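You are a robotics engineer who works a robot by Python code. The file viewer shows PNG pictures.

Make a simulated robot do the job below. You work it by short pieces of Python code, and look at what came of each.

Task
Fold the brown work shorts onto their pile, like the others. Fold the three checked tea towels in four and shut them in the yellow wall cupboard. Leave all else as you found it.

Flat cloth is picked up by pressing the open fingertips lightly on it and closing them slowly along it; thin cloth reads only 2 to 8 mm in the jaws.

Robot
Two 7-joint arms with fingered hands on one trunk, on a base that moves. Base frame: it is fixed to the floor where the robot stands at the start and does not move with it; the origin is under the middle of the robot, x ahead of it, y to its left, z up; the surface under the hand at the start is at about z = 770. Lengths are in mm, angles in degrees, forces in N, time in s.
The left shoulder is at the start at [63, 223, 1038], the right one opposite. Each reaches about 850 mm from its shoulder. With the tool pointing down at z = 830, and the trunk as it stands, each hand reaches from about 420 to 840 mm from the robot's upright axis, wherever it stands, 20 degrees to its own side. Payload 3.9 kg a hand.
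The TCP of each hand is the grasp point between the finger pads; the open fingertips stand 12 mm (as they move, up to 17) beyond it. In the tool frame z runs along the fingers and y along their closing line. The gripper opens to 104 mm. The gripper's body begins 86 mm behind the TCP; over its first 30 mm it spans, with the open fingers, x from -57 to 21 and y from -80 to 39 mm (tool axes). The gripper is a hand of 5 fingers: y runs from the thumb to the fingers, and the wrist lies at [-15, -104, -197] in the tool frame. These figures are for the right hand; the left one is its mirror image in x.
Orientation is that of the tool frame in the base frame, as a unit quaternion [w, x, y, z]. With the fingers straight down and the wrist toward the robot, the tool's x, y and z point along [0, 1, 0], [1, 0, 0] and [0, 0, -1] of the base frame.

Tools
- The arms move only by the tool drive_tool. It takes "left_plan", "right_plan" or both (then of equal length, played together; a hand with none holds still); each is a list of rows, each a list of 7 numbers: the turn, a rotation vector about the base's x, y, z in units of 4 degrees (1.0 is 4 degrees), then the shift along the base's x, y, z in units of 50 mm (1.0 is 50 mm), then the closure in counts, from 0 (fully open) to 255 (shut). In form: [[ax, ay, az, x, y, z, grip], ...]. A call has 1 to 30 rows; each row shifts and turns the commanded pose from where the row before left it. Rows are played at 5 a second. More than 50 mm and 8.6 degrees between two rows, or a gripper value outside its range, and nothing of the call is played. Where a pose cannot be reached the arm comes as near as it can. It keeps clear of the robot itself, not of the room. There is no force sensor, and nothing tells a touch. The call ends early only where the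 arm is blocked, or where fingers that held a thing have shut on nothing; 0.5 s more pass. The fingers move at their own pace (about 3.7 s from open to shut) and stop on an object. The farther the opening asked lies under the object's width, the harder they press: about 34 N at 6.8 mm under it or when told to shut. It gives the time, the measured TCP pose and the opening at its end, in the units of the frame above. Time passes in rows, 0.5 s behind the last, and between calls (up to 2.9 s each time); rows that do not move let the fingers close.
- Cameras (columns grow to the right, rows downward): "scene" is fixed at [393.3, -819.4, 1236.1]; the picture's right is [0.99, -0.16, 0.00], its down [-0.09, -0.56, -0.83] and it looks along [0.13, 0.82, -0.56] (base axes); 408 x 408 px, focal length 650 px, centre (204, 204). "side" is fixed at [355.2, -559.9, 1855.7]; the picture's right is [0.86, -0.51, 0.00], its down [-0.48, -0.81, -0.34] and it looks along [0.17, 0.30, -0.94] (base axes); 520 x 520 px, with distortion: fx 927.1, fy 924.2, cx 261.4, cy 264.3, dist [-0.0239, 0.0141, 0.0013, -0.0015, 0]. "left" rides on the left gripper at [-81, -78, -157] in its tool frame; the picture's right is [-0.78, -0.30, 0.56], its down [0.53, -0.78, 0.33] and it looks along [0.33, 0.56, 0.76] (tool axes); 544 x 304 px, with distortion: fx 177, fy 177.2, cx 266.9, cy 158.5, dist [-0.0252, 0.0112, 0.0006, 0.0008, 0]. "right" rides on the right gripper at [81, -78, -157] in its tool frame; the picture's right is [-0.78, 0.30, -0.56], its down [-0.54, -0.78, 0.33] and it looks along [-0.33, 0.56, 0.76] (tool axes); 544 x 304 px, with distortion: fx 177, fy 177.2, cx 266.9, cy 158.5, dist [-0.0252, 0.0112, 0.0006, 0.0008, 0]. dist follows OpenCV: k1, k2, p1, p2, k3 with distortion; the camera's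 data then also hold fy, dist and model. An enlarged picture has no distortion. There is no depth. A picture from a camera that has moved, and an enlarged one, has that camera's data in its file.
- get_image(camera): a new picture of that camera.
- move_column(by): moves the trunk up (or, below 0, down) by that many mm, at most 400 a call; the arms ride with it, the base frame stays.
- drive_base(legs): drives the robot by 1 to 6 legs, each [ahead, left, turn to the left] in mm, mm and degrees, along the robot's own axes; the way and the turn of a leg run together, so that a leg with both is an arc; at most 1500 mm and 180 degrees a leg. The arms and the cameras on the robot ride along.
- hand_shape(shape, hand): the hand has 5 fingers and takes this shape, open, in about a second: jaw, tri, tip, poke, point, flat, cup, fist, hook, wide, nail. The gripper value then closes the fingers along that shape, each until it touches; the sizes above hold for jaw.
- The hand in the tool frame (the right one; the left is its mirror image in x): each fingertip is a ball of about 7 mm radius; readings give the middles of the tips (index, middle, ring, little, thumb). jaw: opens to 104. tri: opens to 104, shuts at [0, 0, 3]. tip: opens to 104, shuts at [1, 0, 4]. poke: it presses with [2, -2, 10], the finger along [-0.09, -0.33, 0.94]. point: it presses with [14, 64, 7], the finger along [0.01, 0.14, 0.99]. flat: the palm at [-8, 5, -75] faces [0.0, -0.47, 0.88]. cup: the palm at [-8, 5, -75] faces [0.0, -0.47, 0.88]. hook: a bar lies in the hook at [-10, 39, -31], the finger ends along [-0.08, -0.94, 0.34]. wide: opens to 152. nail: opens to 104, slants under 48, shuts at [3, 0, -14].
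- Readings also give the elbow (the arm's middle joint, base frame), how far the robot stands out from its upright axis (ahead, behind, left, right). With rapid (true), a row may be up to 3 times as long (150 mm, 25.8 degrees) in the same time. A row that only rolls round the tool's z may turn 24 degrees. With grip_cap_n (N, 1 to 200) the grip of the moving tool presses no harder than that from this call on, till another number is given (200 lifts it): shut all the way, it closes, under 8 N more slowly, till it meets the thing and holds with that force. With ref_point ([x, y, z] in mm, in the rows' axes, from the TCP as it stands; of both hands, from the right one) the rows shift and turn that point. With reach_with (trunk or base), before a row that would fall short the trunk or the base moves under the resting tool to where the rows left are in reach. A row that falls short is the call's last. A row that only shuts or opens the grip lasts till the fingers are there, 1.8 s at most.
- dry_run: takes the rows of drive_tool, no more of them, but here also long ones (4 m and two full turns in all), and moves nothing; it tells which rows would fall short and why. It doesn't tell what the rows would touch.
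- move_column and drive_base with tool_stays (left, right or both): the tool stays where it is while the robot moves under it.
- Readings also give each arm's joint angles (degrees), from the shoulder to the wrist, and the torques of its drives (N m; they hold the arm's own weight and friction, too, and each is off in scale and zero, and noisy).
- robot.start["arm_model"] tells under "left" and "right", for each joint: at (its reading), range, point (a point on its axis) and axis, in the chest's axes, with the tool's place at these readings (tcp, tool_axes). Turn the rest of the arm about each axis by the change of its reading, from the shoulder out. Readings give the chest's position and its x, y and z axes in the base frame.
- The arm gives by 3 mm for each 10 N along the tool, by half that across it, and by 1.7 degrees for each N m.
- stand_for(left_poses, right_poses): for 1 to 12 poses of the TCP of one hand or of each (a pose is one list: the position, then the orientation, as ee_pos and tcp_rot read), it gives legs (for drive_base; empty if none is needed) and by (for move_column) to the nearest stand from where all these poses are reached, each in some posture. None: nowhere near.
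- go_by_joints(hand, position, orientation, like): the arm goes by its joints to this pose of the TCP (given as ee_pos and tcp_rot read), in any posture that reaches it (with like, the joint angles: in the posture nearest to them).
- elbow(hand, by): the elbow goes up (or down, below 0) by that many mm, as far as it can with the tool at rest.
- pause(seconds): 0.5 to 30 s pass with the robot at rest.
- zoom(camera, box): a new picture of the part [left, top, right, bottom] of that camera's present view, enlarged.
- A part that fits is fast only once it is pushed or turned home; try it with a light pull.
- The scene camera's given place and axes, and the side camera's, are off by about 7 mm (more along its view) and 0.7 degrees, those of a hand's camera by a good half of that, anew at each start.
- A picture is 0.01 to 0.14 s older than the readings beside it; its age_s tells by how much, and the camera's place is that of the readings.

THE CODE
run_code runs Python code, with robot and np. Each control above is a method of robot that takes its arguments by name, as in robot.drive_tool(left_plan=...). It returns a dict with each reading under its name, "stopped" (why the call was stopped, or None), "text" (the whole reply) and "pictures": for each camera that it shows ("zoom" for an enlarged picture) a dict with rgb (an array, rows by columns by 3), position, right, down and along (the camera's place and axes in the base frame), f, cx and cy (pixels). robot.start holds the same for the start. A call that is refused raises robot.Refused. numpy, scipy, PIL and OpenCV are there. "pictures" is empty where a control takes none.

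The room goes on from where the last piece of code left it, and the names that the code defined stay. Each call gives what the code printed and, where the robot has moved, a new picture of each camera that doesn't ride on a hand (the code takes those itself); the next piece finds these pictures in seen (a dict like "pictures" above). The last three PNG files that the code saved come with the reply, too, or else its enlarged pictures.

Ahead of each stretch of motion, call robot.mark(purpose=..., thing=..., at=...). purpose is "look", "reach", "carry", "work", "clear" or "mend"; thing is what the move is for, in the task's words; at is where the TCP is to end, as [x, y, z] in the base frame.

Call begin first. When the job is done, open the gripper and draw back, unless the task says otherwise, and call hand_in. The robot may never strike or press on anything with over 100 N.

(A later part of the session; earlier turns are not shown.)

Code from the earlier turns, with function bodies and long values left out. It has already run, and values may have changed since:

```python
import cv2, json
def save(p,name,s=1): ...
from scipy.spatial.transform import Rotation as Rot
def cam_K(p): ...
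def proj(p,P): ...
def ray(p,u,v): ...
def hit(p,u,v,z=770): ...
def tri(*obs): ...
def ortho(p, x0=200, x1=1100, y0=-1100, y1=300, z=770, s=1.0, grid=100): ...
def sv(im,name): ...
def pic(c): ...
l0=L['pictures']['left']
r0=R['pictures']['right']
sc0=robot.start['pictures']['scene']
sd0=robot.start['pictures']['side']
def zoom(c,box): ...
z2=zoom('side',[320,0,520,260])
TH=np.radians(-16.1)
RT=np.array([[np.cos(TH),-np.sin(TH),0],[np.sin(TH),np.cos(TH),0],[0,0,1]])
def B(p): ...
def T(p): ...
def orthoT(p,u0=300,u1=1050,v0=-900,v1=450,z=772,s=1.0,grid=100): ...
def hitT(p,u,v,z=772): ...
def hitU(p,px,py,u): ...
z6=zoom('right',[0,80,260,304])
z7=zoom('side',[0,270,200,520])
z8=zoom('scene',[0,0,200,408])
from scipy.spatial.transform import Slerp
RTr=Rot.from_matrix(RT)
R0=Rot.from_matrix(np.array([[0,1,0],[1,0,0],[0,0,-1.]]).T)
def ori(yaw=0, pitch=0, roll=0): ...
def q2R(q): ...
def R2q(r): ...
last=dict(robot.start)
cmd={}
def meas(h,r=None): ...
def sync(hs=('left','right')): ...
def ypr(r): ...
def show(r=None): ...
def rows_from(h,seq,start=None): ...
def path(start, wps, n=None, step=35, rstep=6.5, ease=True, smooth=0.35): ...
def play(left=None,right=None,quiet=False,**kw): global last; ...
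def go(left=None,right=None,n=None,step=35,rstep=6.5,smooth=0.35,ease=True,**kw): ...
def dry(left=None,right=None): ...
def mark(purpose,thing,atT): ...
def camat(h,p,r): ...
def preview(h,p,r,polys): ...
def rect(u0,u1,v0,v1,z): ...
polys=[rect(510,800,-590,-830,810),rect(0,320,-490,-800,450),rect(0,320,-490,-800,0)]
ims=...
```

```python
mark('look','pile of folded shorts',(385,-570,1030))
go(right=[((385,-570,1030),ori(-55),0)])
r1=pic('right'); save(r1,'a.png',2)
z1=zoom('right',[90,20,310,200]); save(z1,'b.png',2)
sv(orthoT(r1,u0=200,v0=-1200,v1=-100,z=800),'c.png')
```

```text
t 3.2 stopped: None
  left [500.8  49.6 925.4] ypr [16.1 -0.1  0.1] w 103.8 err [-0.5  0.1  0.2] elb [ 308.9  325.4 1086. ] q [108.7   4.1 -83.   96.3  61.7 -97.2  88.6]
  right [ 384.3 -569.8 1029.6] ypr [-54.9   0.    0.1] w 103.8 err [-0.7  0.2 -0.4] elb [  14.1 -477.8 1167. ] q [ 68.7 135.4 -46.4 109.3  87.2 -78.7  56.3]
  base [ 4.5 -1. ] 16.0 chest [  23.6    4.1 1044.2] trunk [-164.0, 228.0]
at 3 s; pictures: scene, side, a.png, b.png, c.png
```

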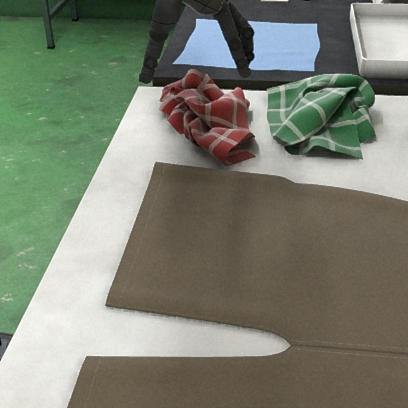

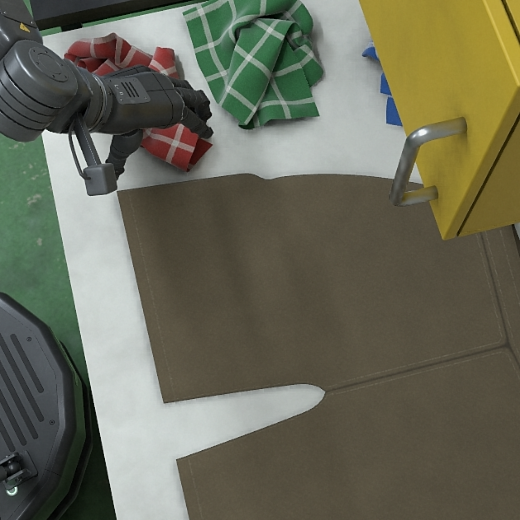

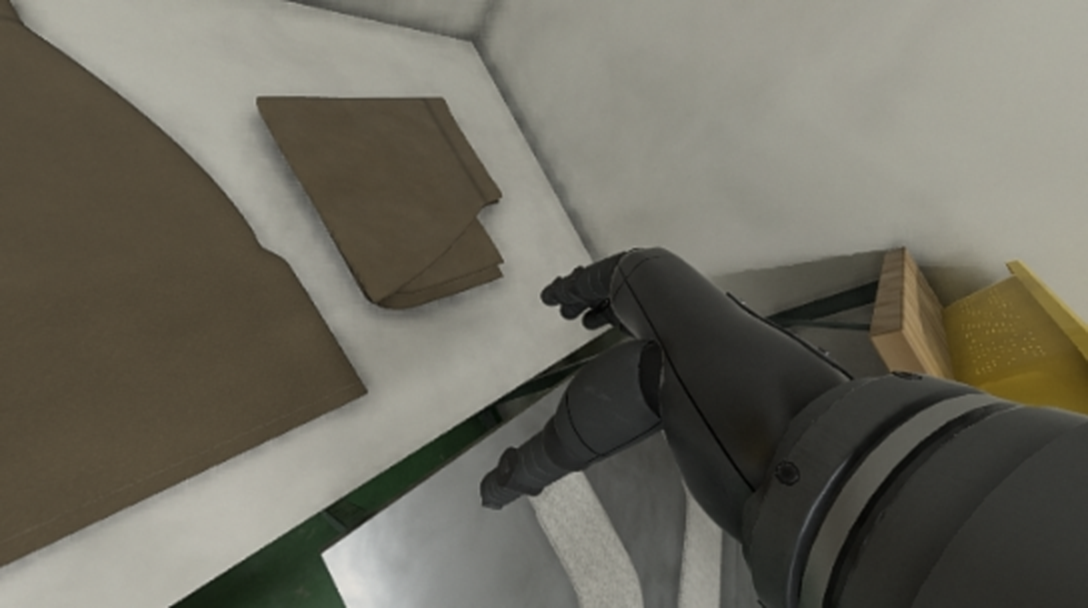

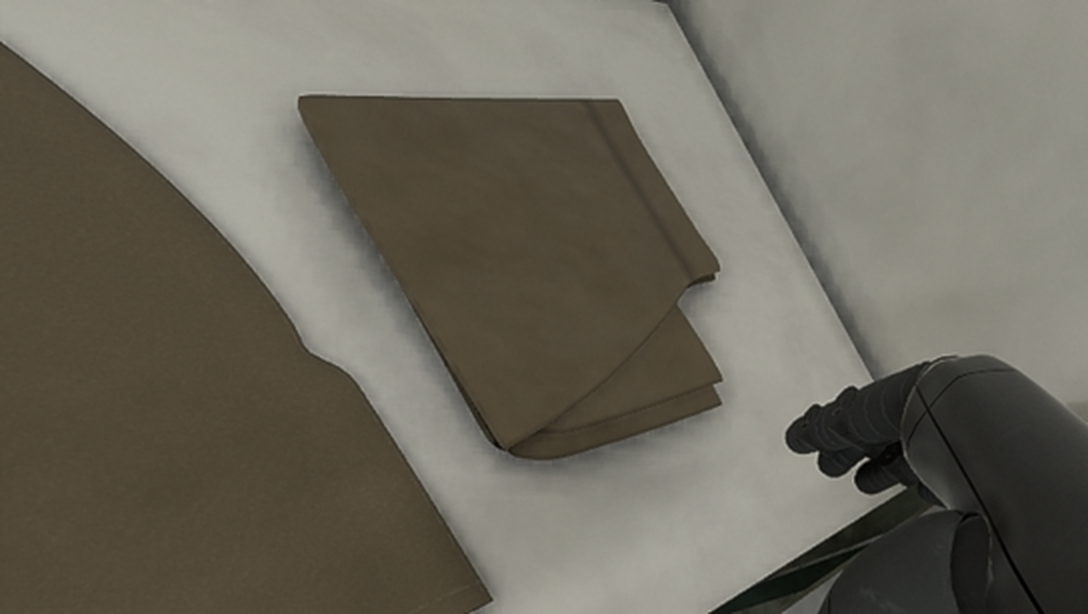

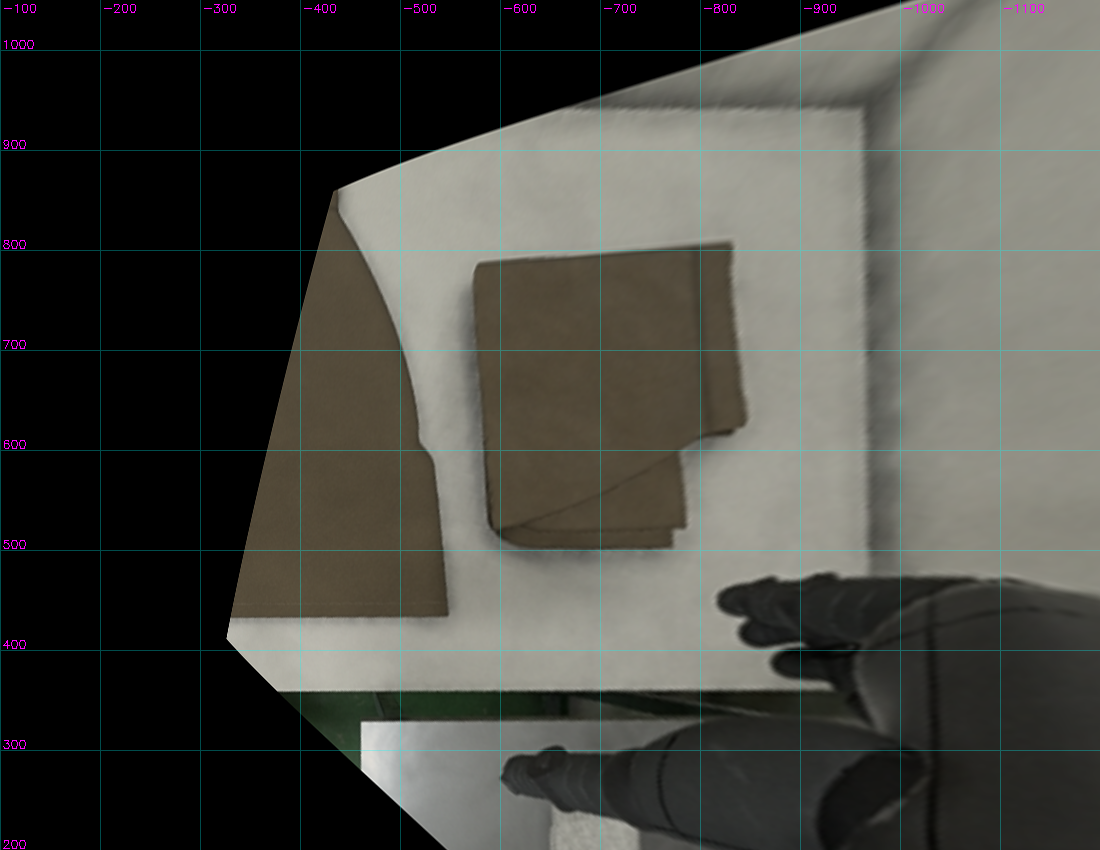

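```python
za=zoom('right',[170,80,270,160]); save(za,'a.png',2)
zb=zoom('scene',[60,270,160,370]); zc=zoom('scene',[250,140,340,230])
sv(np.hstack([zb['rgb'],zc['rgb']]).repeat(1,0),'b.png')
zd=zoom('left',[270,0,400,70]); ze=zoom('side',[440,200,520,280])
sv(np.hstack([cv2.resize(zd['rgb'],(921,520)),ze['rgb']]),'c.png')
print(hitT(r1,321/2,554/2,770),hitT(r1,321/2,554/2,850), hitT(r1,325/2,512/2,0))
print('table back right',hitT(r1,472/2,42/2,770))
```

```text
[ 321.5 -461.   770. ] [ 337.7 -460.7  850. ] [ 250.4 -508.3    0. ]
table back right [  981.5 -1003.5   770. ]
at 3 s; pictures: a.png, b.png, c.png
```

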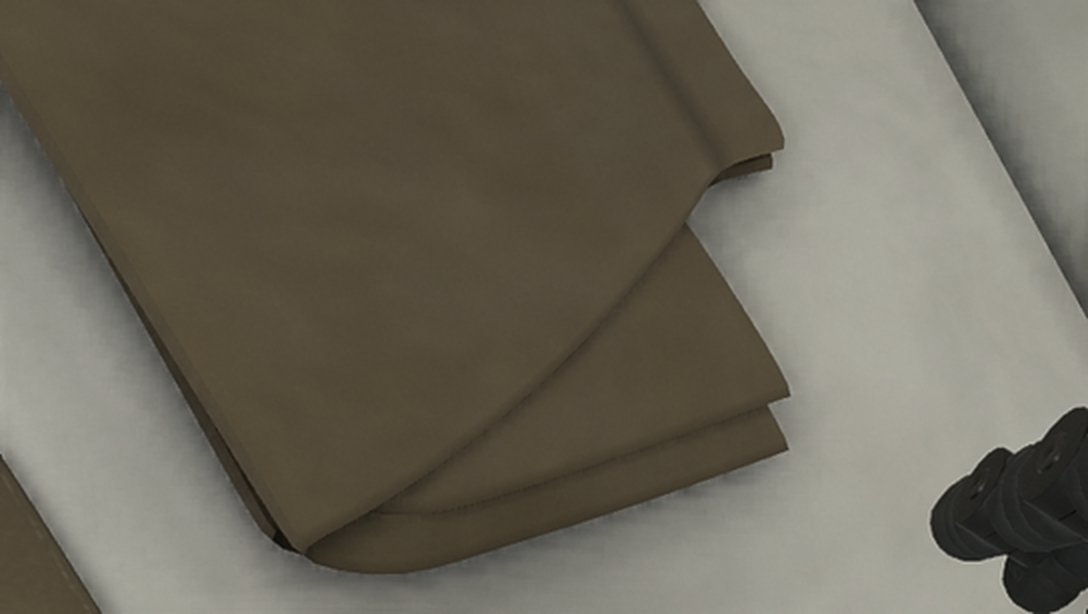

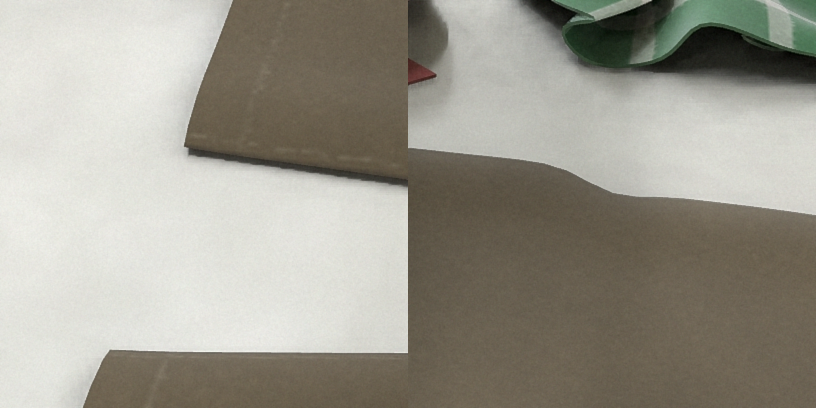

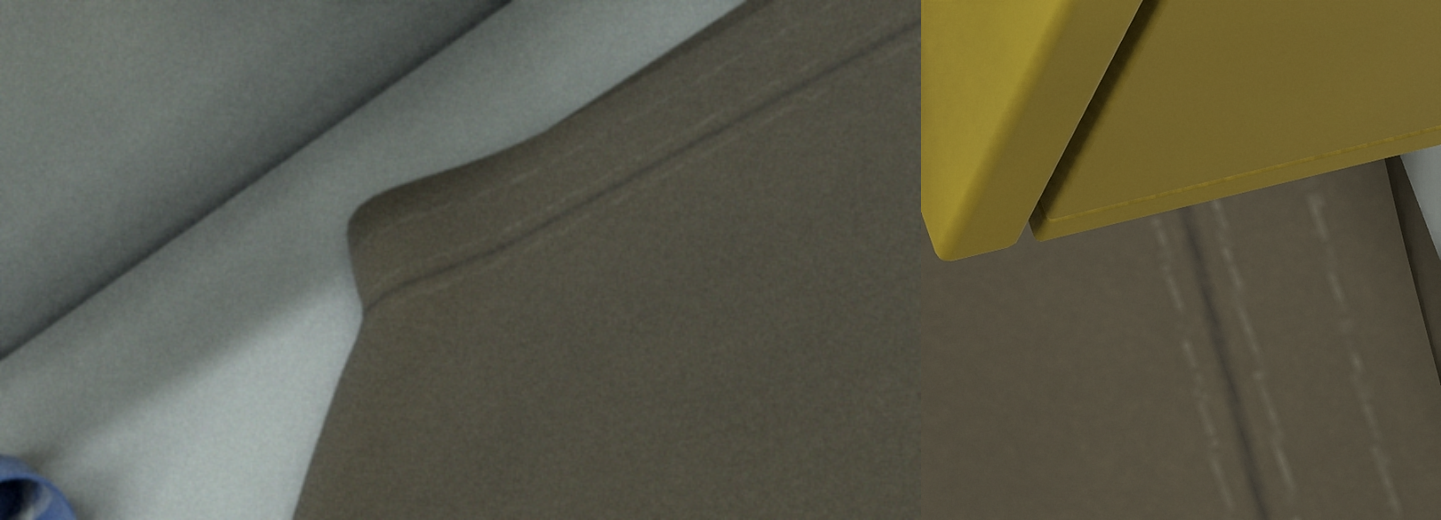

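```python
from scipy.optimize import least_squares
AM=robot.start['arm_model']
def fk(h,q):
    m=AM[h]; Rm=np.eye(3); t=np.zeros(3); pts=[]
    for i in range(7):
        a=np.array(m['axis'][i],float); a/=np.linalg.norm(a); p=np.array(m['point'][i],float)
        pts.append(Rm@p+t)
        Ri=Rot.from_rotvec(a*np.radians(q[i]-m['at'][i])).as_matrix()
        t=Rm@(p-Ri@p)+t; Rm=Rm@Ri
    return Rm@np.array(m['tcp'])+t, Rm@np.array(m['tool_axes']).T, np.array(pts)
def chestT(r=None):
    r=r or last
    return T(r['chest position']), RT.T@np.array(r['chest axes']).T
def chest_at(u,v,hd,fwd=20.2,z=1044.6,pitch=10.6):
    Rz=Rot.from_euler('z',hd,degrees=True)
    return np.array([u,v,0])+Rz.apply([fwd,0,z]), (Rz*Rot.from_euler('y',pitch,degrees=True)).as_matrix()
def ik(h,p,r,ch,q0=None,elbz=None):
    c,Rc=ch; pl=Rc.T@(np.asarray(p,float)-c); Rl=Rc.T@r.as_matrix()
    rg=np.array(AM[h]['range']); q0=np.array(q0 if q0 is not None else AM[h]['at'],float)
    q0=np.clip(q0,rg[:,0]+3,rg[:,1]-3)
    def f(q):
        t,Rm,pts=fk(h,q)
        e=[t-pl,Rot.from_matrix(Rm@Rl.T).as_rotvec(degrees=True)*3,(q-q0)*0.005]
        if elbz is not None: e.append([((Rc@pts[3]+c)[2]-elbz)*0.02])
        return np.concatenate(e)
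    s=least_squares(f,q0,bounds=(rg[:,0]+2,rg[:,1]-2))
    t,Rm,pts=fk(h,s.x)
    return s.x,np.linalg.norm(f(s.x)[:6]),pts@Rc.T+c
def P7(p,r): return [float(x) for x in B(p)]+[float(x) for x in R2q(RTr*r)]
def stand(left=None,right=None):
    a={}
    if left:a['left_poses']=[P7(*x) for x in left]
    if right:a['right_poses']=[P7(*x) for x in right]
    r=robot.stand_for(**a); print(r['text']); return r
c,Rc=chestT(); t,Rm,pts=fk('right',last['right_joint angles']); print(Rc@t+c, pts@Rc.T+c)
stand(left=[((880,-45,781),ori(-60))],right=[((460,72,781),ori(90))])
stand(left=[((880,-45,781),ori(-60))])
stand(left=[((790,-780,1040),ori(-90,20)),((790,-580,820),ori(-90,40))],right=[((530,-780,1040),ori(-90,20)),((530,-590,820),ori(-90,40))])
dry(left=[((800,0,781),ori(-30))])
za=zoom('right',[140,170,400,304]); save(za,'a.png',2)
```

```text
[ 383.  -567.8 1032. ] [[ 102.5 -130.7 1037.4]
 [ 121.7 -197.5 1037.3]
 [  83.8 -280.3 1074.4]
 [  13.5 -479.  1166.9]
 [ 107.5 -494.8 1193. ]
 [ 309.9 -491.  1228.9]
 [ 329.1 -518.  1185.1]]
legs: [[225.0, -225.0, 0.0], [0.0, 0.0, -15.0]]
by: 0.0
legs: [[225.0, -225.0, 0.0], [0.0, 0.0, -15.0]]
by: 0.0
legs: None
by: None
left hand would fall short: row 1 (row 1: joint 2 at its end (1 is at the shoulder); short by 110.0 mm and 15.0 degrees; no clear posture reaches the last pose from here; it does with the base 71.0 mm ahead and -71.0 to the left and the trunk moved by -150.0; with reach_with the robot looks for a place from which the rows are in reach)
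left fingertips at the last pose, as now bent (base frame): [[804.0, -267.0, 779.0], [817.0, -256.0, 778.0], [830.0, -245.0, 782.0], [838.0, -232.0, 801.0], [727.0, -178.0, 780.0]]
at 3 s; pictures: scene, side, a.png
```

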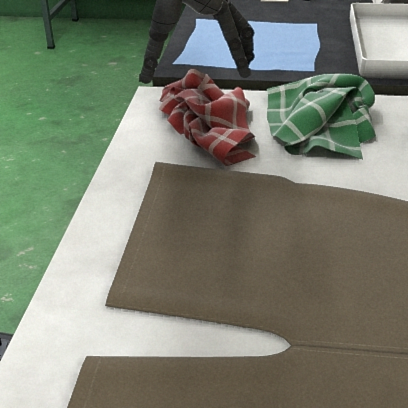

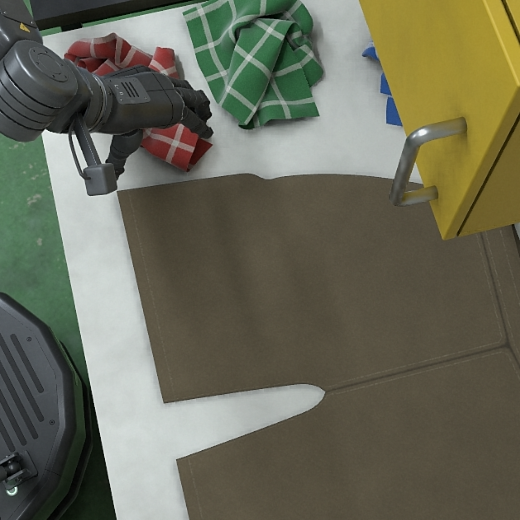

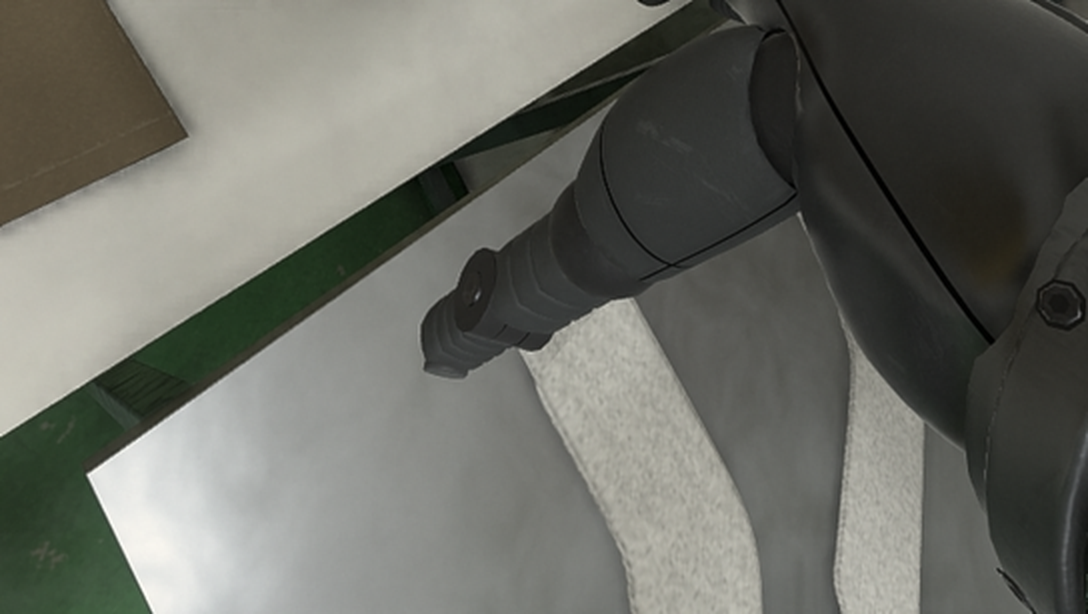

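```python
for x in (780,810,840,870,900,930,960):
    p=T([x+4,200,781]); a={'left_plan':rows_from('left',[(p,ori(16.1),0)])}
    print(x,robot.dry_run(**a)['text'].split('\n')[0])
```

```text
780 every row is in reach
810 left hand would fall short: row 1 (row 1: the arm is stretched; short by 23.0 mm and 0.0 degrees; the last pose is in reach with the trunk moved by -150.0 mm; with reach_with the robot looks for a place from which the rows are in reach)
840 left hand would fall short: row 1 (row 1: the arm is stretched; short by 64.0 mm and 0.0 degrees; the last pose is in reach with the trunk moved by -100.0 mm; with reach_with the robot looks for a place from which the rows are in reach)
870 left hand would fall short: row 1 (row 1: the arm is stretched; short by 103.0 mm and 0.0 degrees; no clear posture reaches the last pose from here; it does with the base 100.0 mm ahead and 0.0 to the left and the trunk moved by -150.0; with reach_with the robot looks for a place from which the rows are in reach)
900 left hand would fall short: row 1 (row 1: the arm is stretched; short by 141.0 mm and 0.0 degrees; no clear posture reaches the last pose from here; it does with the base 100.0 mm ahead and 0.0 to the left and the trunk moved by -150.0; with reach_with the robot looks for a place from which the rows are in reach)
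930 left hand would fall short: row 1 (row 1: the arm is stretched; short by 177.0 mm and 0.0 degrees; no clear posture reaches the last pose from here; it does with the base 200.0 mm ahead and 0.0 to the left; with reach_with the robot looks for a place from which the rows are in reach)
960 left hand would fall short: row 1 (row 1: the arm is stretched; short by 213.0 mm and 0.0 degrees; no clear posture reaches the last pose from here; it does with the base 200.0 mm ahead and 0.0 to the left and the trunk moved by -150.0; with reach_with the robot looks for a place from which the rows are in reach)
at 3 s; pictures: scene, side
```

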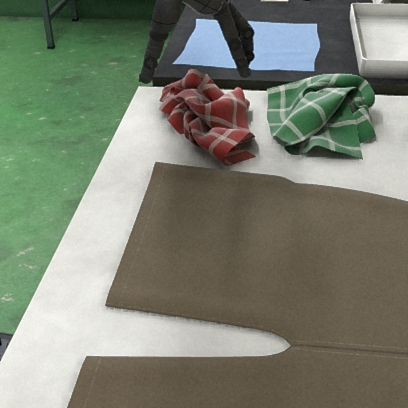

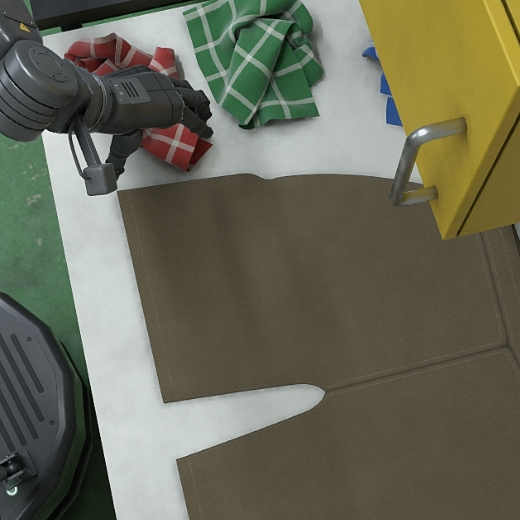

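```python
print(tri((z6,113/2,351/2),(z7,149/2,287/2)))
for zz in (200,260):
    print(zz,[hit(z6,px[0]/2,px[1]/2,zz)[:2]-[4,-2.2] for px in [(0,312),(140,320),(240,352),(305,410),(325,480),(310,570),(280,610)]])
    print(zz,[hit(z7,px[0]/2,px[1]/2,zz)[:2]-[4,-2.2] for px in [(0,83),(45,97),(235,232),(300,335),(375,545),(375,600)]])
def test(h,poses,ch,q0=None,elbz=None):
    q=q0
    for p,r in poses:
        q,e,pts=ik(h,p,r,ch,q,elbz); print('  ',h,np.array(p),'e',round(e,1),'q',q,'elb',pts[3],'wr',pts[5])
for st in [(110,130,-25),(150,50,-20),(150,50,-35),(180,0,-20)]:
    print(st); ch=chest_at(*st)
    test('left',[((850,-20,781),ori(-45)),((850,-20,781),ori(-60)),((820,-10,781),ori(-70))],ch)
    test('right',[((460,72,781),ori(90)),((460,72,781),ori(60)),((460,72,781),ori(-45))],ch)
```

```text
(array([216.1,  61.5, 170. ]), [3.3, 3.3])
200 [array([211.5, 151.9]), array([251.3,  55.4]), array([257.6, -48.2]), array([ 222.8, -152.9]), array([ 158.9, -225.9]), array([  69.9, -275.5]), array([  28.6, -273.9])]
200 [array([198.7, 177.3]), array([213.4, 160.8]), array([259.6,  59.5]), array([263.5,   1.9]), array([249.6, -99.3]), array([ 238.8, -120.8])]
260 [array([214.5, 123.6]), array([251.7,  33.3]), array([257.6, -63.6]), array([ 225.1, -161.6]), array([ 165.3, -230. ]), array([  82. , -276.4]), array([  43.2, -274.9])]
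260 [array([204.2, 150.6]), array([218.4, 134.7]), array([262.9,  37.1]), array([266.7, -18.3]), array([ 253.3, -115.9]), array([ 242.8, -136.7])]
(110, 130, -25)
   left [850 -20 781] e 0.0 q [ 89.4  24.2 -77.   51.3  72.3 -53.4   7.4] elb [581.1 286.9 982.1] wr [786.8  64.4 978.2]
   left [850 -20 781] e 0.0 q [ 88.3  21.6 -70.7  42.4  83.2 -56.  -19.8] elb [579.  273.1 977.6] wr [810.8  77.9 978.2]
   left [820 -10 781] e 0.0 q [ 86.2  26.5 -69.4  51.6  86.9 -59.  -26.8] elb [579.4 302.4 969.5] wr [798.4  93.2 978.2]
   right [460  72 781] e 0.0 q [ 75.4  14.3 -73.4 105.3  87.1 -72.9 -30.8] elb [ 309.8 -276.2  906.7] wr [475.  -32.4 978.2]
   right [460  72 781] e 0.0 q [ 69.4  16.5 -70.7 117.3  62.4 -73.9   6.1] elb [ 289.  -280.1  878.9] wr [420.8 -25.9 978.2]
   right [460  72 781] e 0.0 q [  96.    -9.   -98.4  111.7   58.8 -113.   137.5] elb [ 389.  -165.9 1009.7] wr [375.6 135.2 978.2]
(150, 50, -20)
   left [850 -20 781] e 0.0 q [ 88.8  33.9 -80.1  70.4  71.7 -53.6  13.3] elb [599.9 302.9 982.6] wr [786.8  64.4 978.2]
   left [850 -20 781] e 0.0 q [ 87.   32.4 -75.1  63.6  84.  -55.3 -12.8] elb [599.8 295.4 974.6] wr [810.8  77.9 978.2]
   left [820 -10 781] e 0.0 q [ 85.3  36.2 -73.5  69.6  89.  -57.7 -22.3] elb [594.3 317.1 969.9] wr [798.4  93.2 978.2]
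   right [460  72 781] e 0.0 q [ 75.3  10.1 -78.  113.5  77.1 -69.5 -12.4] elb [ 395.3 -315.   903.2] wr [475.  -32.4 978.2]
   right [460  72 781] e 0.0 q [ 68.6   9.4 -76.3 123.6  51.  -78.7  23.9] elb [ 380.2 -305.9  869.6] wr [420.8 -25.9 978.2]
   right [460  72 781] e 41.2 q [   8.8  -21.   -70.8  118.   -57.3 -113.    58.5] elb [173.1 -50.4 739. ] wr [332.7 103.8 945.4]
(150, 50, -35)
   left [850 -20 781] e 0.0 q [ 90.1  60.  -85.6  87.5  71.2 -50.3  23. ] elb [ 630.4  322.6 1005.4] wr [786.8  64.4 978.2]
   left [850 -20 781] e 0.0 q [ 87.9  59.5 -81.9  81.9  86.2 -49.4  -3.7] elb [630.5 320.5 999.4] wr [810.8  77.9 978.2]
   left [820 -10 781] e 0.0 q [ 86.3  62.9 -80.5  86.4  92.9 -50.4 -15.4] elb [622.4 339.1 999. ] wr [798.4  93.2 978.2]
   right [460  72 781] e 0.0 q [ 76.4  -5.  -81.  101.8  82.4 -70.6 -23.7] elb [ 342.6 -295.9  908.4] wr [475.  -32.4 978.2]
   right [460  72 781] e 0.0 q [ 70.2  -3.4 -80.  113.2  56.3 -75.2  13.6] elb [ 325.4 -295.   876.5] wr [420.8 -25.9 978.2]
   right [460  72 781] e 47.0 q [  15.2  -21.   -80.3  114.1  -44.2 -113.    62.4] elb [171.5 -69.6 740.6] wr [326.1  95.7 942.1]
(180, 0, -20)
   left [850 -20 781] e 0.0 q [ 88.9  44.9 -82.7  84.1  71.4 -52.6  17.5] elb [613.5 312.7 989.9] wr [786.8  64.4 978.2]
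   left [850 -20 781] e 0.0 q [ 86.9  43.9 -78.5  78.1  85.  -53.2  -8.5] elb [613.9 308.2 982. ] wr [810.8  77.9 978.2]
   left [820 -10 781] e 0.0 q [ 85.3  47.3 -76.9  82.7  91.  -55.1 -19.4] elb [605.4 326.9 979.2] wr [798.4  93.2 978.2]
   right [460  72 781] e 0.0 q [ 75.4   2.3 -81.7 114.3  71.  -69.1  -2.9] elb [ 441.9 -323.6  901.2] wr [475.  -32.4 978.2]
   right [460  72 781] e 0.0 q [ 68.6   0.5 -81.3 123.2  45.4 -82.   32.4] elb [ 428.  -307.8  867.2] wr [420.8 -25.9 978.2]
   right [460  72 781] e 52.1 q [   4.8  -21.   -79.4  116.   -59.6 -113.    65.5] elb [180.9 -91.5 740.5] wr [323.1  87.3 939.6]
at 3 s; pictures: none, as the robot has not moved
```

```python
def standT(r=None):
    r=r or last; x,y,hd=r['robot x, y, heading']; p=T([x,y,0]); return np.array([p[0],p[1],hd-np.degrees(TH)])
def rel(p,r,Sf,St):
    Rz=Rot.from_euler('z',St[2]-Sf[2],degrees=True)
    return np.array([St[0],St[1],0])+Rz.apply(np.asarray(p,float)-[Sf[0],Sf[1],0]), Rz*r
def loc(p,r,S=None): return rel(p,r,(0,0,0),standT() if S is None else S)
S1=(140,60,-30); S0=standT()
pR,rR=rel((460,0,900),ori(85),S1,S0); pL,rL=rel((650,60,910),ori(-70),S1,S0)
print(pR,ypr(rR),pL,ypr(rL))
wR=[(*loc((420,-300,980),ori(10)),60),(*loc((390,-60,930),ori(80)),110),(pR,rR,130)]
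wL=[(*loc((490,200,925),ori(-30)),100),(pL,rL,130),(pL,rL,130)]
n=28
sR=path(cmd['right'],wR,n,rstep=7.5); sL=path(cmd['left'],wL[:2],16)+[(pL,rL,130)]*(n-16)
rr=np.array(rows_from('right',sR)); print(np.linalg.norm(rr[:,:3],axis=1).max()*4,np.linalg.norm(rr[:,3:6],axis=1).max()*50)
print(robot.dry_run(left_plan=rows_from('left',sL),right_plan=rows_from('right',sR))['text'])
```

```text
[269.9 187.5 900. ] [131.  -0.   0.] [358.7 365.9 910. ] [-24.  -0.   0.]
9.584799430540912 43.024403060854596
right hand would fall short: row 24, 25, 26, 27, 28 (row 24: joint 1, 2 at its end (1 is at the shoulder); short by 8.0 mm and 2.0 degrees; the last pose is in reach with the trunk moved by -50.0 mm; with reach_with the robot looks for a place from which the rows are in reach)
left fingertips at the last pose, as now bent (base frame): [[486.0, 211.0, 909.0], [498.0, 223.0, 908.0], [509.0, 236.0, 912.0], [517.0, 249.0, 931.0], [400.0, 291.0, 909.0]]
right fingertips at the last pose, as now bent (base frame): [[281.0, 156.0, 898.0], [296.0, 164.0, 897.0], [311.0, 172.0, 901.0], [325.0, 176.0, 920.0], [335.0, 53.0, 899.0]]
at 3 s; pictures: scene, side
```

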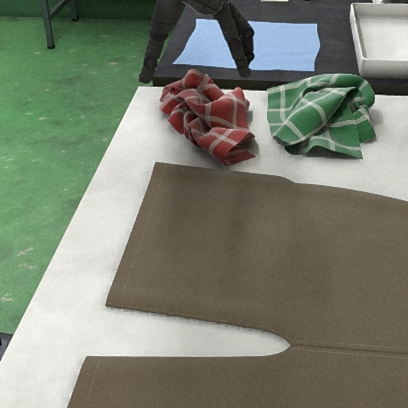

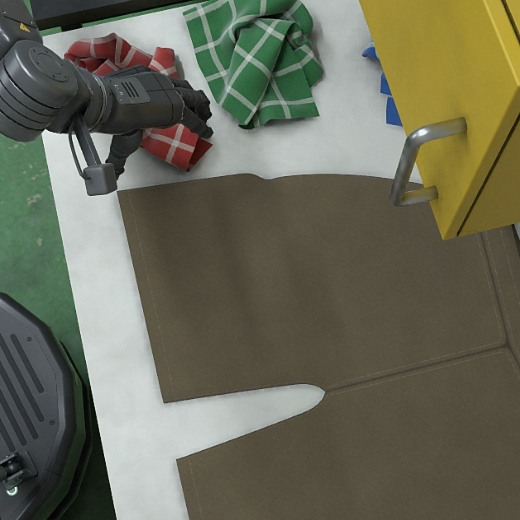

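```python
def byj(h,p,r,like=None):
    global last
    a=dict(hand=h,position=[float(x) for x in B(p)],orientation=[float(x) for x in R2q(RTr*r)])
    if like is not None: a['like']=[float(x) for x in like]
    last=robot.go_by_joints(**a); cmd[h]=(np.asarray(p,float),r,cmd[h][2])
    if last['stopped']: print(last['text']); sync((h,))
    show()
mark('reach','left edge of the brown shorts',(460,72,781))
go(left=[(pL,rL,130)],right=[(*loc((420,-280,960),ori(15)),130)])
q,e,pts=ik('right',pR,rR,chestT(),[80,15,-75,110,75,-75,-10],elbz=950); print(q,e,pts[3])
byj('right',pR,rR,q)
r2=pic('right'); l2=pic('left'); save(r2,'a.png',2); save(l2,'b.png',2)
```

```text
t 7.5 stopped: None
  left [358.  366.4 911.3] ypr [-23.7   0.2   0.2] w 50.8 err [-0.7  0.5  1.3] elb [   6.   559.6 1039. ] q [ 97.6  75.9 -72.2 123.   92.2 -66.    8.6]
  right [ 484.1 -154.2  961.1] ypr [30.8 -0.   0. ] w 50.8 err [-1.2  0.2  1.1] elb [ 322.2 -449.3  977. ] q [ 66.3  66.8 -21.2 129.6  79.  -97.3  35. ]
  base [ 4.5 -1. ] 16.0 chest [  23.3    6.7 1044.6] trunk [-164.0, 228.0]
[ 83.3   7.8 -61.5 110.6  92.7 -84.2 -16.2] 0.0002731798225493974 [ 431.7 -133.4  950.1]
t 10.7 stopped: None
  left [357.7 367.6 910.7] ypr [-23.7   0.3   0.1] w 50.8 err [-1.   1.8  0.7] elb [   6.   559.6 1039. ] q [ 97.7  76.  -72.2 123.2  92.1 -66.1   8.8]
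  right [270.2 187.4 899.8] ypr [131.1   0.1  -0. ] w 50.8 err [ 0.3 -0.1 -0.2] elb [ 431.3 -134.7  948. ] q [ 83.1   7.6 -61.2 110.8  92.5 -84.6 -16.1]
  base [ 4.5 -1. ] 16.0 chest [  23.6    8.8 1044.4] trunk [-164.0, 228.0]
at 11 s; pictures: scene, side, a.png, b.png
```

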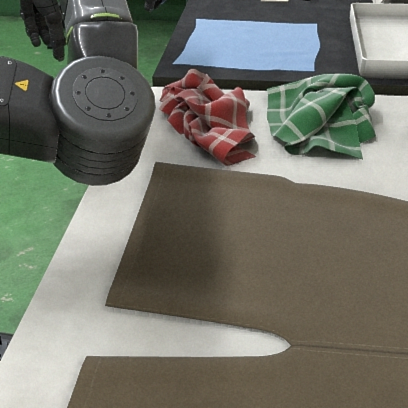

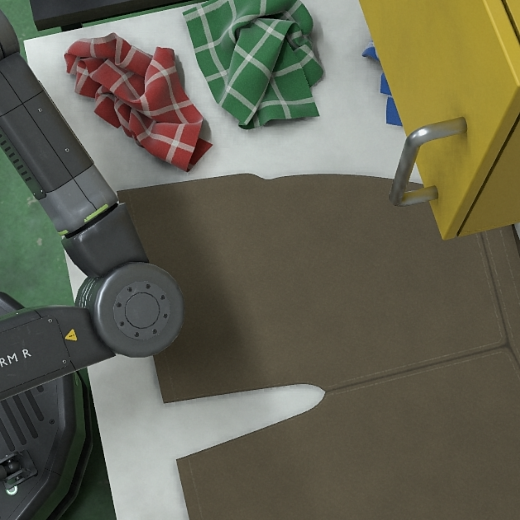

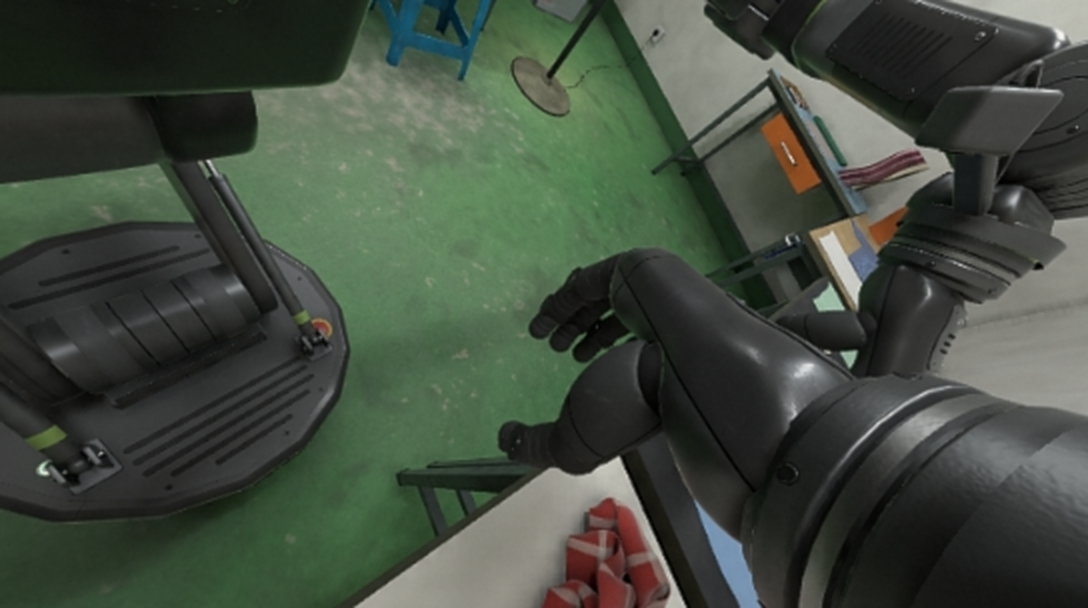

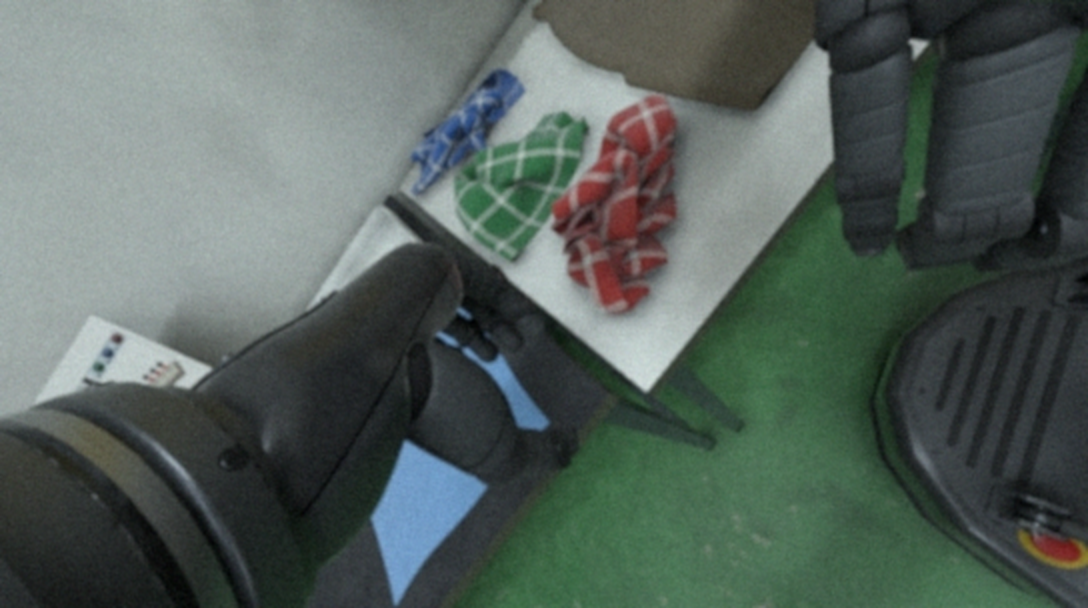

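```python
print(r2['position'])
for nm,px in dict(chestcorner=(345,78),chestedge=(150,93),waist_a=(255,95),waist_b=(256,148),waist_c=(170,160),link=(0,180)).items():
    o,r=ray(r2,px[0]/2,px[1]/2)
    print(nm,[ (o+r*(z-o[2])/r[2]) for z in (950,900,850,800,750,700)])
```

```text
[ 271.2   -0.4 1057.1]
chestcorner [array([167.6,  83.3, 950. ]), array([119.2, 122.3, 900. ]), array([ 70.8, 161.4, 850. ]), array([ 22.4, 200.4, 800. ]), array([-26. , 239.5, 750. ]), array([-74.3, 278.6, 700. ])]
chestedge [array([169.9,  27. , 950. ]), array([122.6,  39.8, 900. ]), array([ 75.4,  52.7, 850. ]), array([ 28.1,  65.5, 800. ]), array([-19.2,  78.3, 750. ]), array([-66.5,  91.1, 700. ])]
waist_a [array([172.2,  50.6, 950. ]), array([126. ,  74.4, 900. ]), array([ 79.8,  98.3, 850. ]), array([ 33.6, 122.1, 800. ]), array([-12.6, 145.9, 750. ]), array([-58.8, 169.7, 700. ])]
waist_b [array([189.9,  41. , 950. ]), array([151.9,  60.3, 900. ]), array([113.9,  79.6, 850. ]), array([ 75.9,  98.9, 800. ]), array([ 38. , 118.2, 750. ]), array([ -0. , 137.5, 700. ])]
waist_c [array([189.6,  21. , 950. ]), array([151.5,  31.1, 900. ]), array([113.4,  41.1, 850. ]), array([ 75.3,  51.1, 800. ]), array([ 37.2,  61.1, 750. ]), array([ -0.9,  71.1, 700. ])]
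link [array([189.3,  -5.3, 950. ]), array([151.1,  -7.6, 900. ]), array([112.9,  -9.9, 850. ]), array([ 74.6, -12.1, 800. ]), array([ 36.4, -14.4, 750. ]), array([ -1.8, -16.7, 700. ])]
at 11 s; pictures: none, as the robot has not moved
```

```python
def drive(S,**kw):
    global last
    S0=standT(); th=np.radians(S[2]-S0[2])
    d=Rot.from_euler('z',-S0[2],degrees=True).apply([S[0]-S0[0],S[1]-S0[1],0])[:2]
    if abs(th)>1e-3:
        V=np.array([[np.sin(th),-(1-np.cos(th))],[1-np.cos(th),np.sin(th)]])/th; d=np.linalg.solve(V,d)
    last=robot.drive_base(legs=[[float(d[0]),float(d[1]),float(np.degrees(th))]],**kw)
    if last['stopped']: print(last['text'])
    sync(); show()
print(hitT(r2,465/2,78/2,0),hitT(r2,545/2,100/2,0))
mark('reach','left edge of the brown shorts',(460,0,900))
drive(S1)
r2=pic('right'); l2=pic('left'); save(r2,'a.png',2); save(l2,'b.png',2)
sv(np.hstack([orthoT(r2,v0=-300,v1=400),orthoT(l2,v0=-300,v1=400)]),'c.png')
```

```text
[-1085.6  1152.3     0. ] [-1058.4  1665.7     0. ]
t 13.3 stopped: None
  left [646.8  64.4 911.5] ypr [-69.2   0.3   0.1] w 50.8 err [0. 0. 0.] elb [ 538.3  449.9 1039. ] q [ 97.8  76.  -72.1 123.3  92.2 -66.1   8.8]
  right [457.    0.5 900.3] ypr [85.5  0.1  0. ] w 50.8 err [0. 0. 0.] elb [ 340.9 -340.8  949. ] q [ 83.1   7.6 -61.2 110.9  92.5 -84.6 -16. ]
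  base [135.7  59.3] -29.3 chest [ 157.1   51.4 1044.5] trunk [-164.0, 228.0]
at 13 s; pictures: scene, side, a.png, b.png, c.png
```

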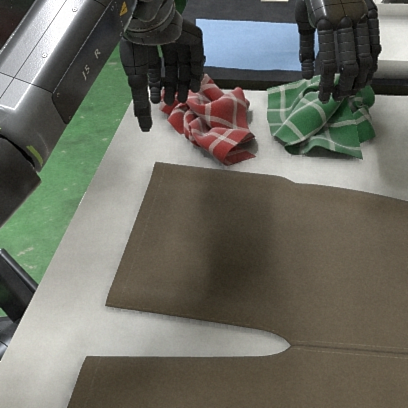

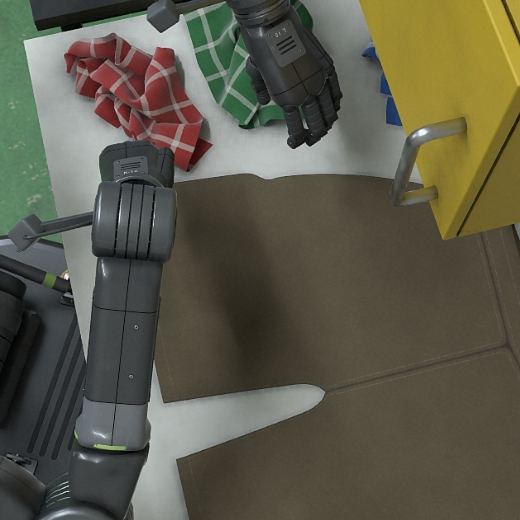

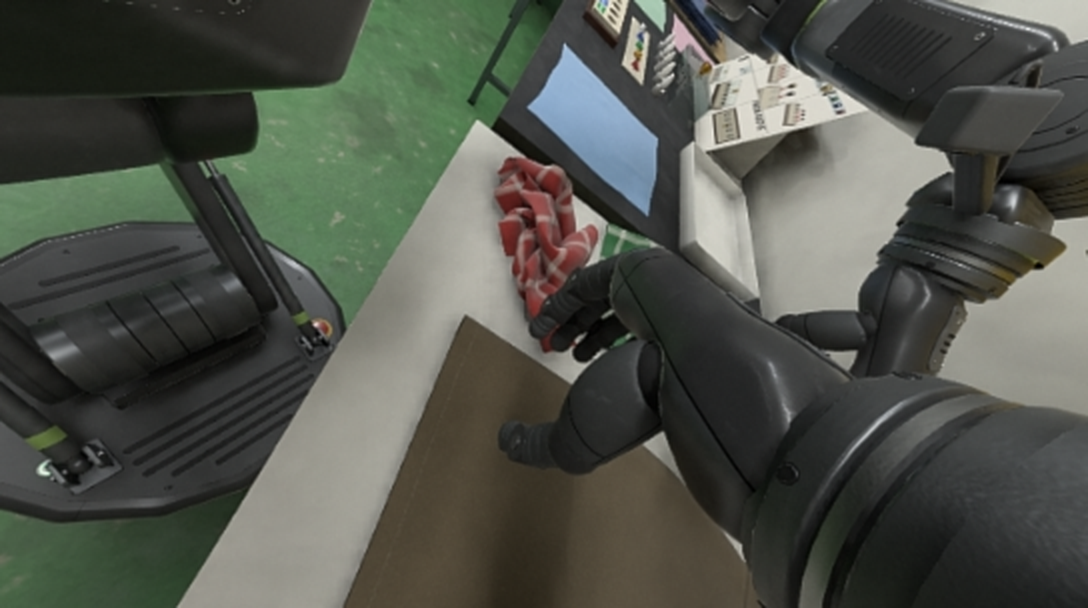

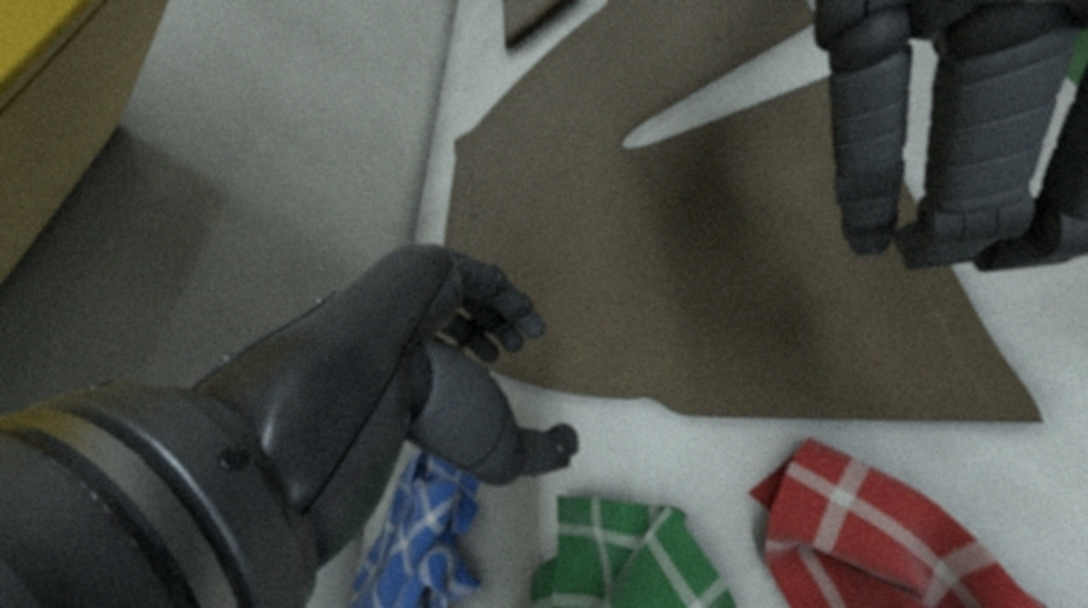

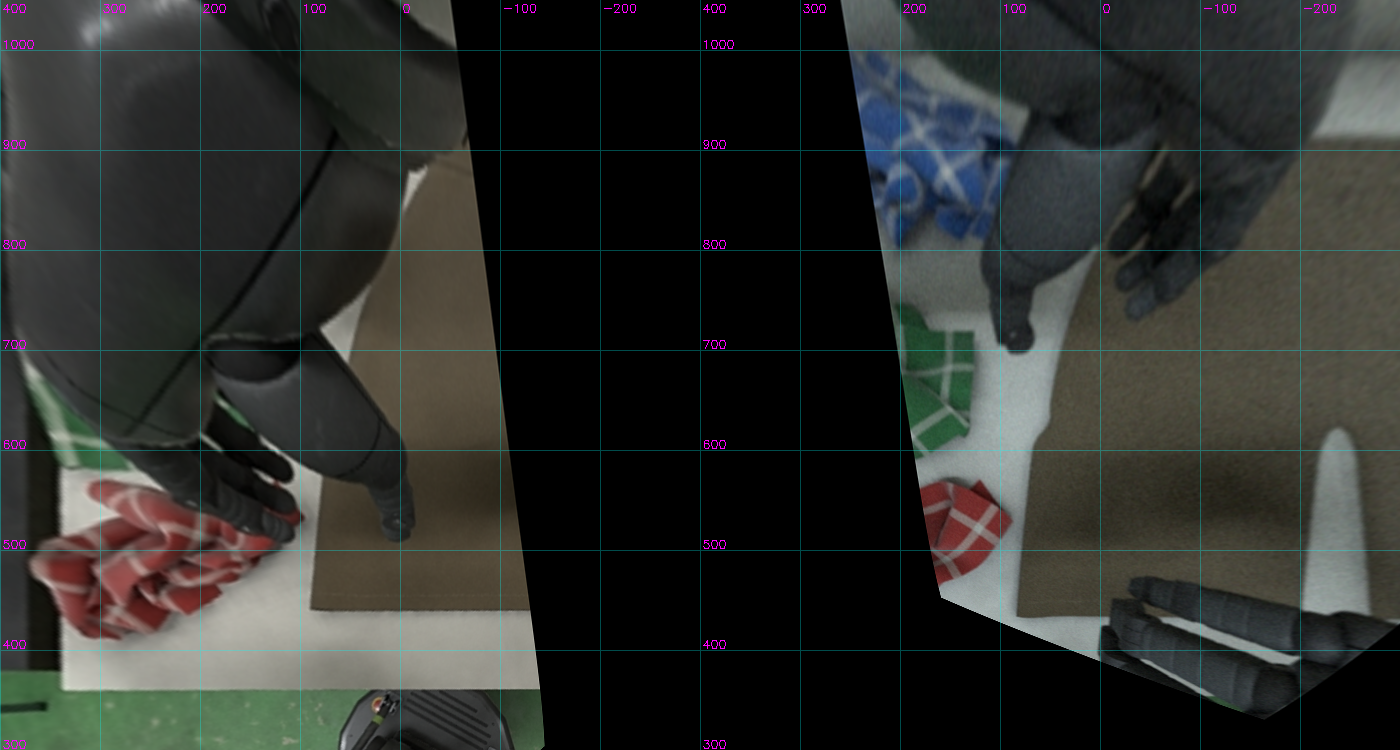

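```python
print(last['left_fingertips'],last['right_fingertips'])
wL=[((665,20,825),ori(-85),None),((800,-30,812),ori(-103),None),((843,-39,803),ori(-105),None)]
wR=[((462,60,840),ori(88),None),((462,68,798),ori(88),None)]
sL=path(cmd['left'],wL,12); sR=path(cmd['right'],wR,12)
t=robot.dry_run(left_plan=rows_from('left',sL),right_plan=rows_from('right',sR))['text']; print(t)
if t.startswith('every'):
    mark('reach','left edge of the brown shorts',(462,68,783))
    play(left=sL,right=sR)
    print(last['left_joint torques'],last['right_joint torques'])
    r2=pic('right'); l2=pic('left'); save(r2,'a.png',2); save(l2,'b.png',2)
```

```text
[[-6.0, 31.9, 3.5], [11.0, 32.9, 3.7], [27.3, 32.9, -0.5], [43.1, 35.5, -12.2], [0.0, -33.6, 2.7]] [[5.9, 31.5, 4.4], [-10.7, 32.9, 4.0], [-27.1, 32.8, 0.1], [-43.0, 35.1, -13.0], [-0.4, -34.1, 2.6]]
every row is in reach
left fingertips at the last pose, as now bent (base frame): [[778.0, -297.0, 799.0], [792.0, -306.0, 799.0], [805.0, -314.0, 803.0], [818.0, -324.0, 815.0], [816.0, -244.0, 800.0]]
right fingertips at the last pose, as now bent (base frame): [[467.0, -31.0, 794.0], [484.0, -35.0, 794.0], [499.0, -40.0, 798.0], [515.0, -43.0, 810.0], [453.0, -95.0, 795.0]]
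t 16.4 stopped: None
  left [843.8 -39.1 802.4] ypr [-105.1   -0.1    0.2] w 50.8 err [ 0.8 -0.1 -0.6] elb [625.1 217.9 997. ] q [ 91.4  31.2 -72.   39.  109.6 -79.2 -72.3]
  right [462.6  67.9 797.6] ypr [88.  -0.1 -0.2] w 50.8 err [ 0.6 -0.1 -0.4] elb [ 345.  -293.8  896. ] q [ 74.1   0.5 -74.  105.8  79.2 -75.9 -19.6]
  base [135.5  59.4] -29.3 chest [ 158.5   50.6 1044.4] trunk [-164.0, 228.0]
[19.65, 0.51, 4.8, 1.45, 0.74, 0.12, -0.09] [11.61, -1.84, 7.99, 2.63, 0.45, 1.05, -0.01]
at 16 s; pictures: scene, side, a.png, b.png
```

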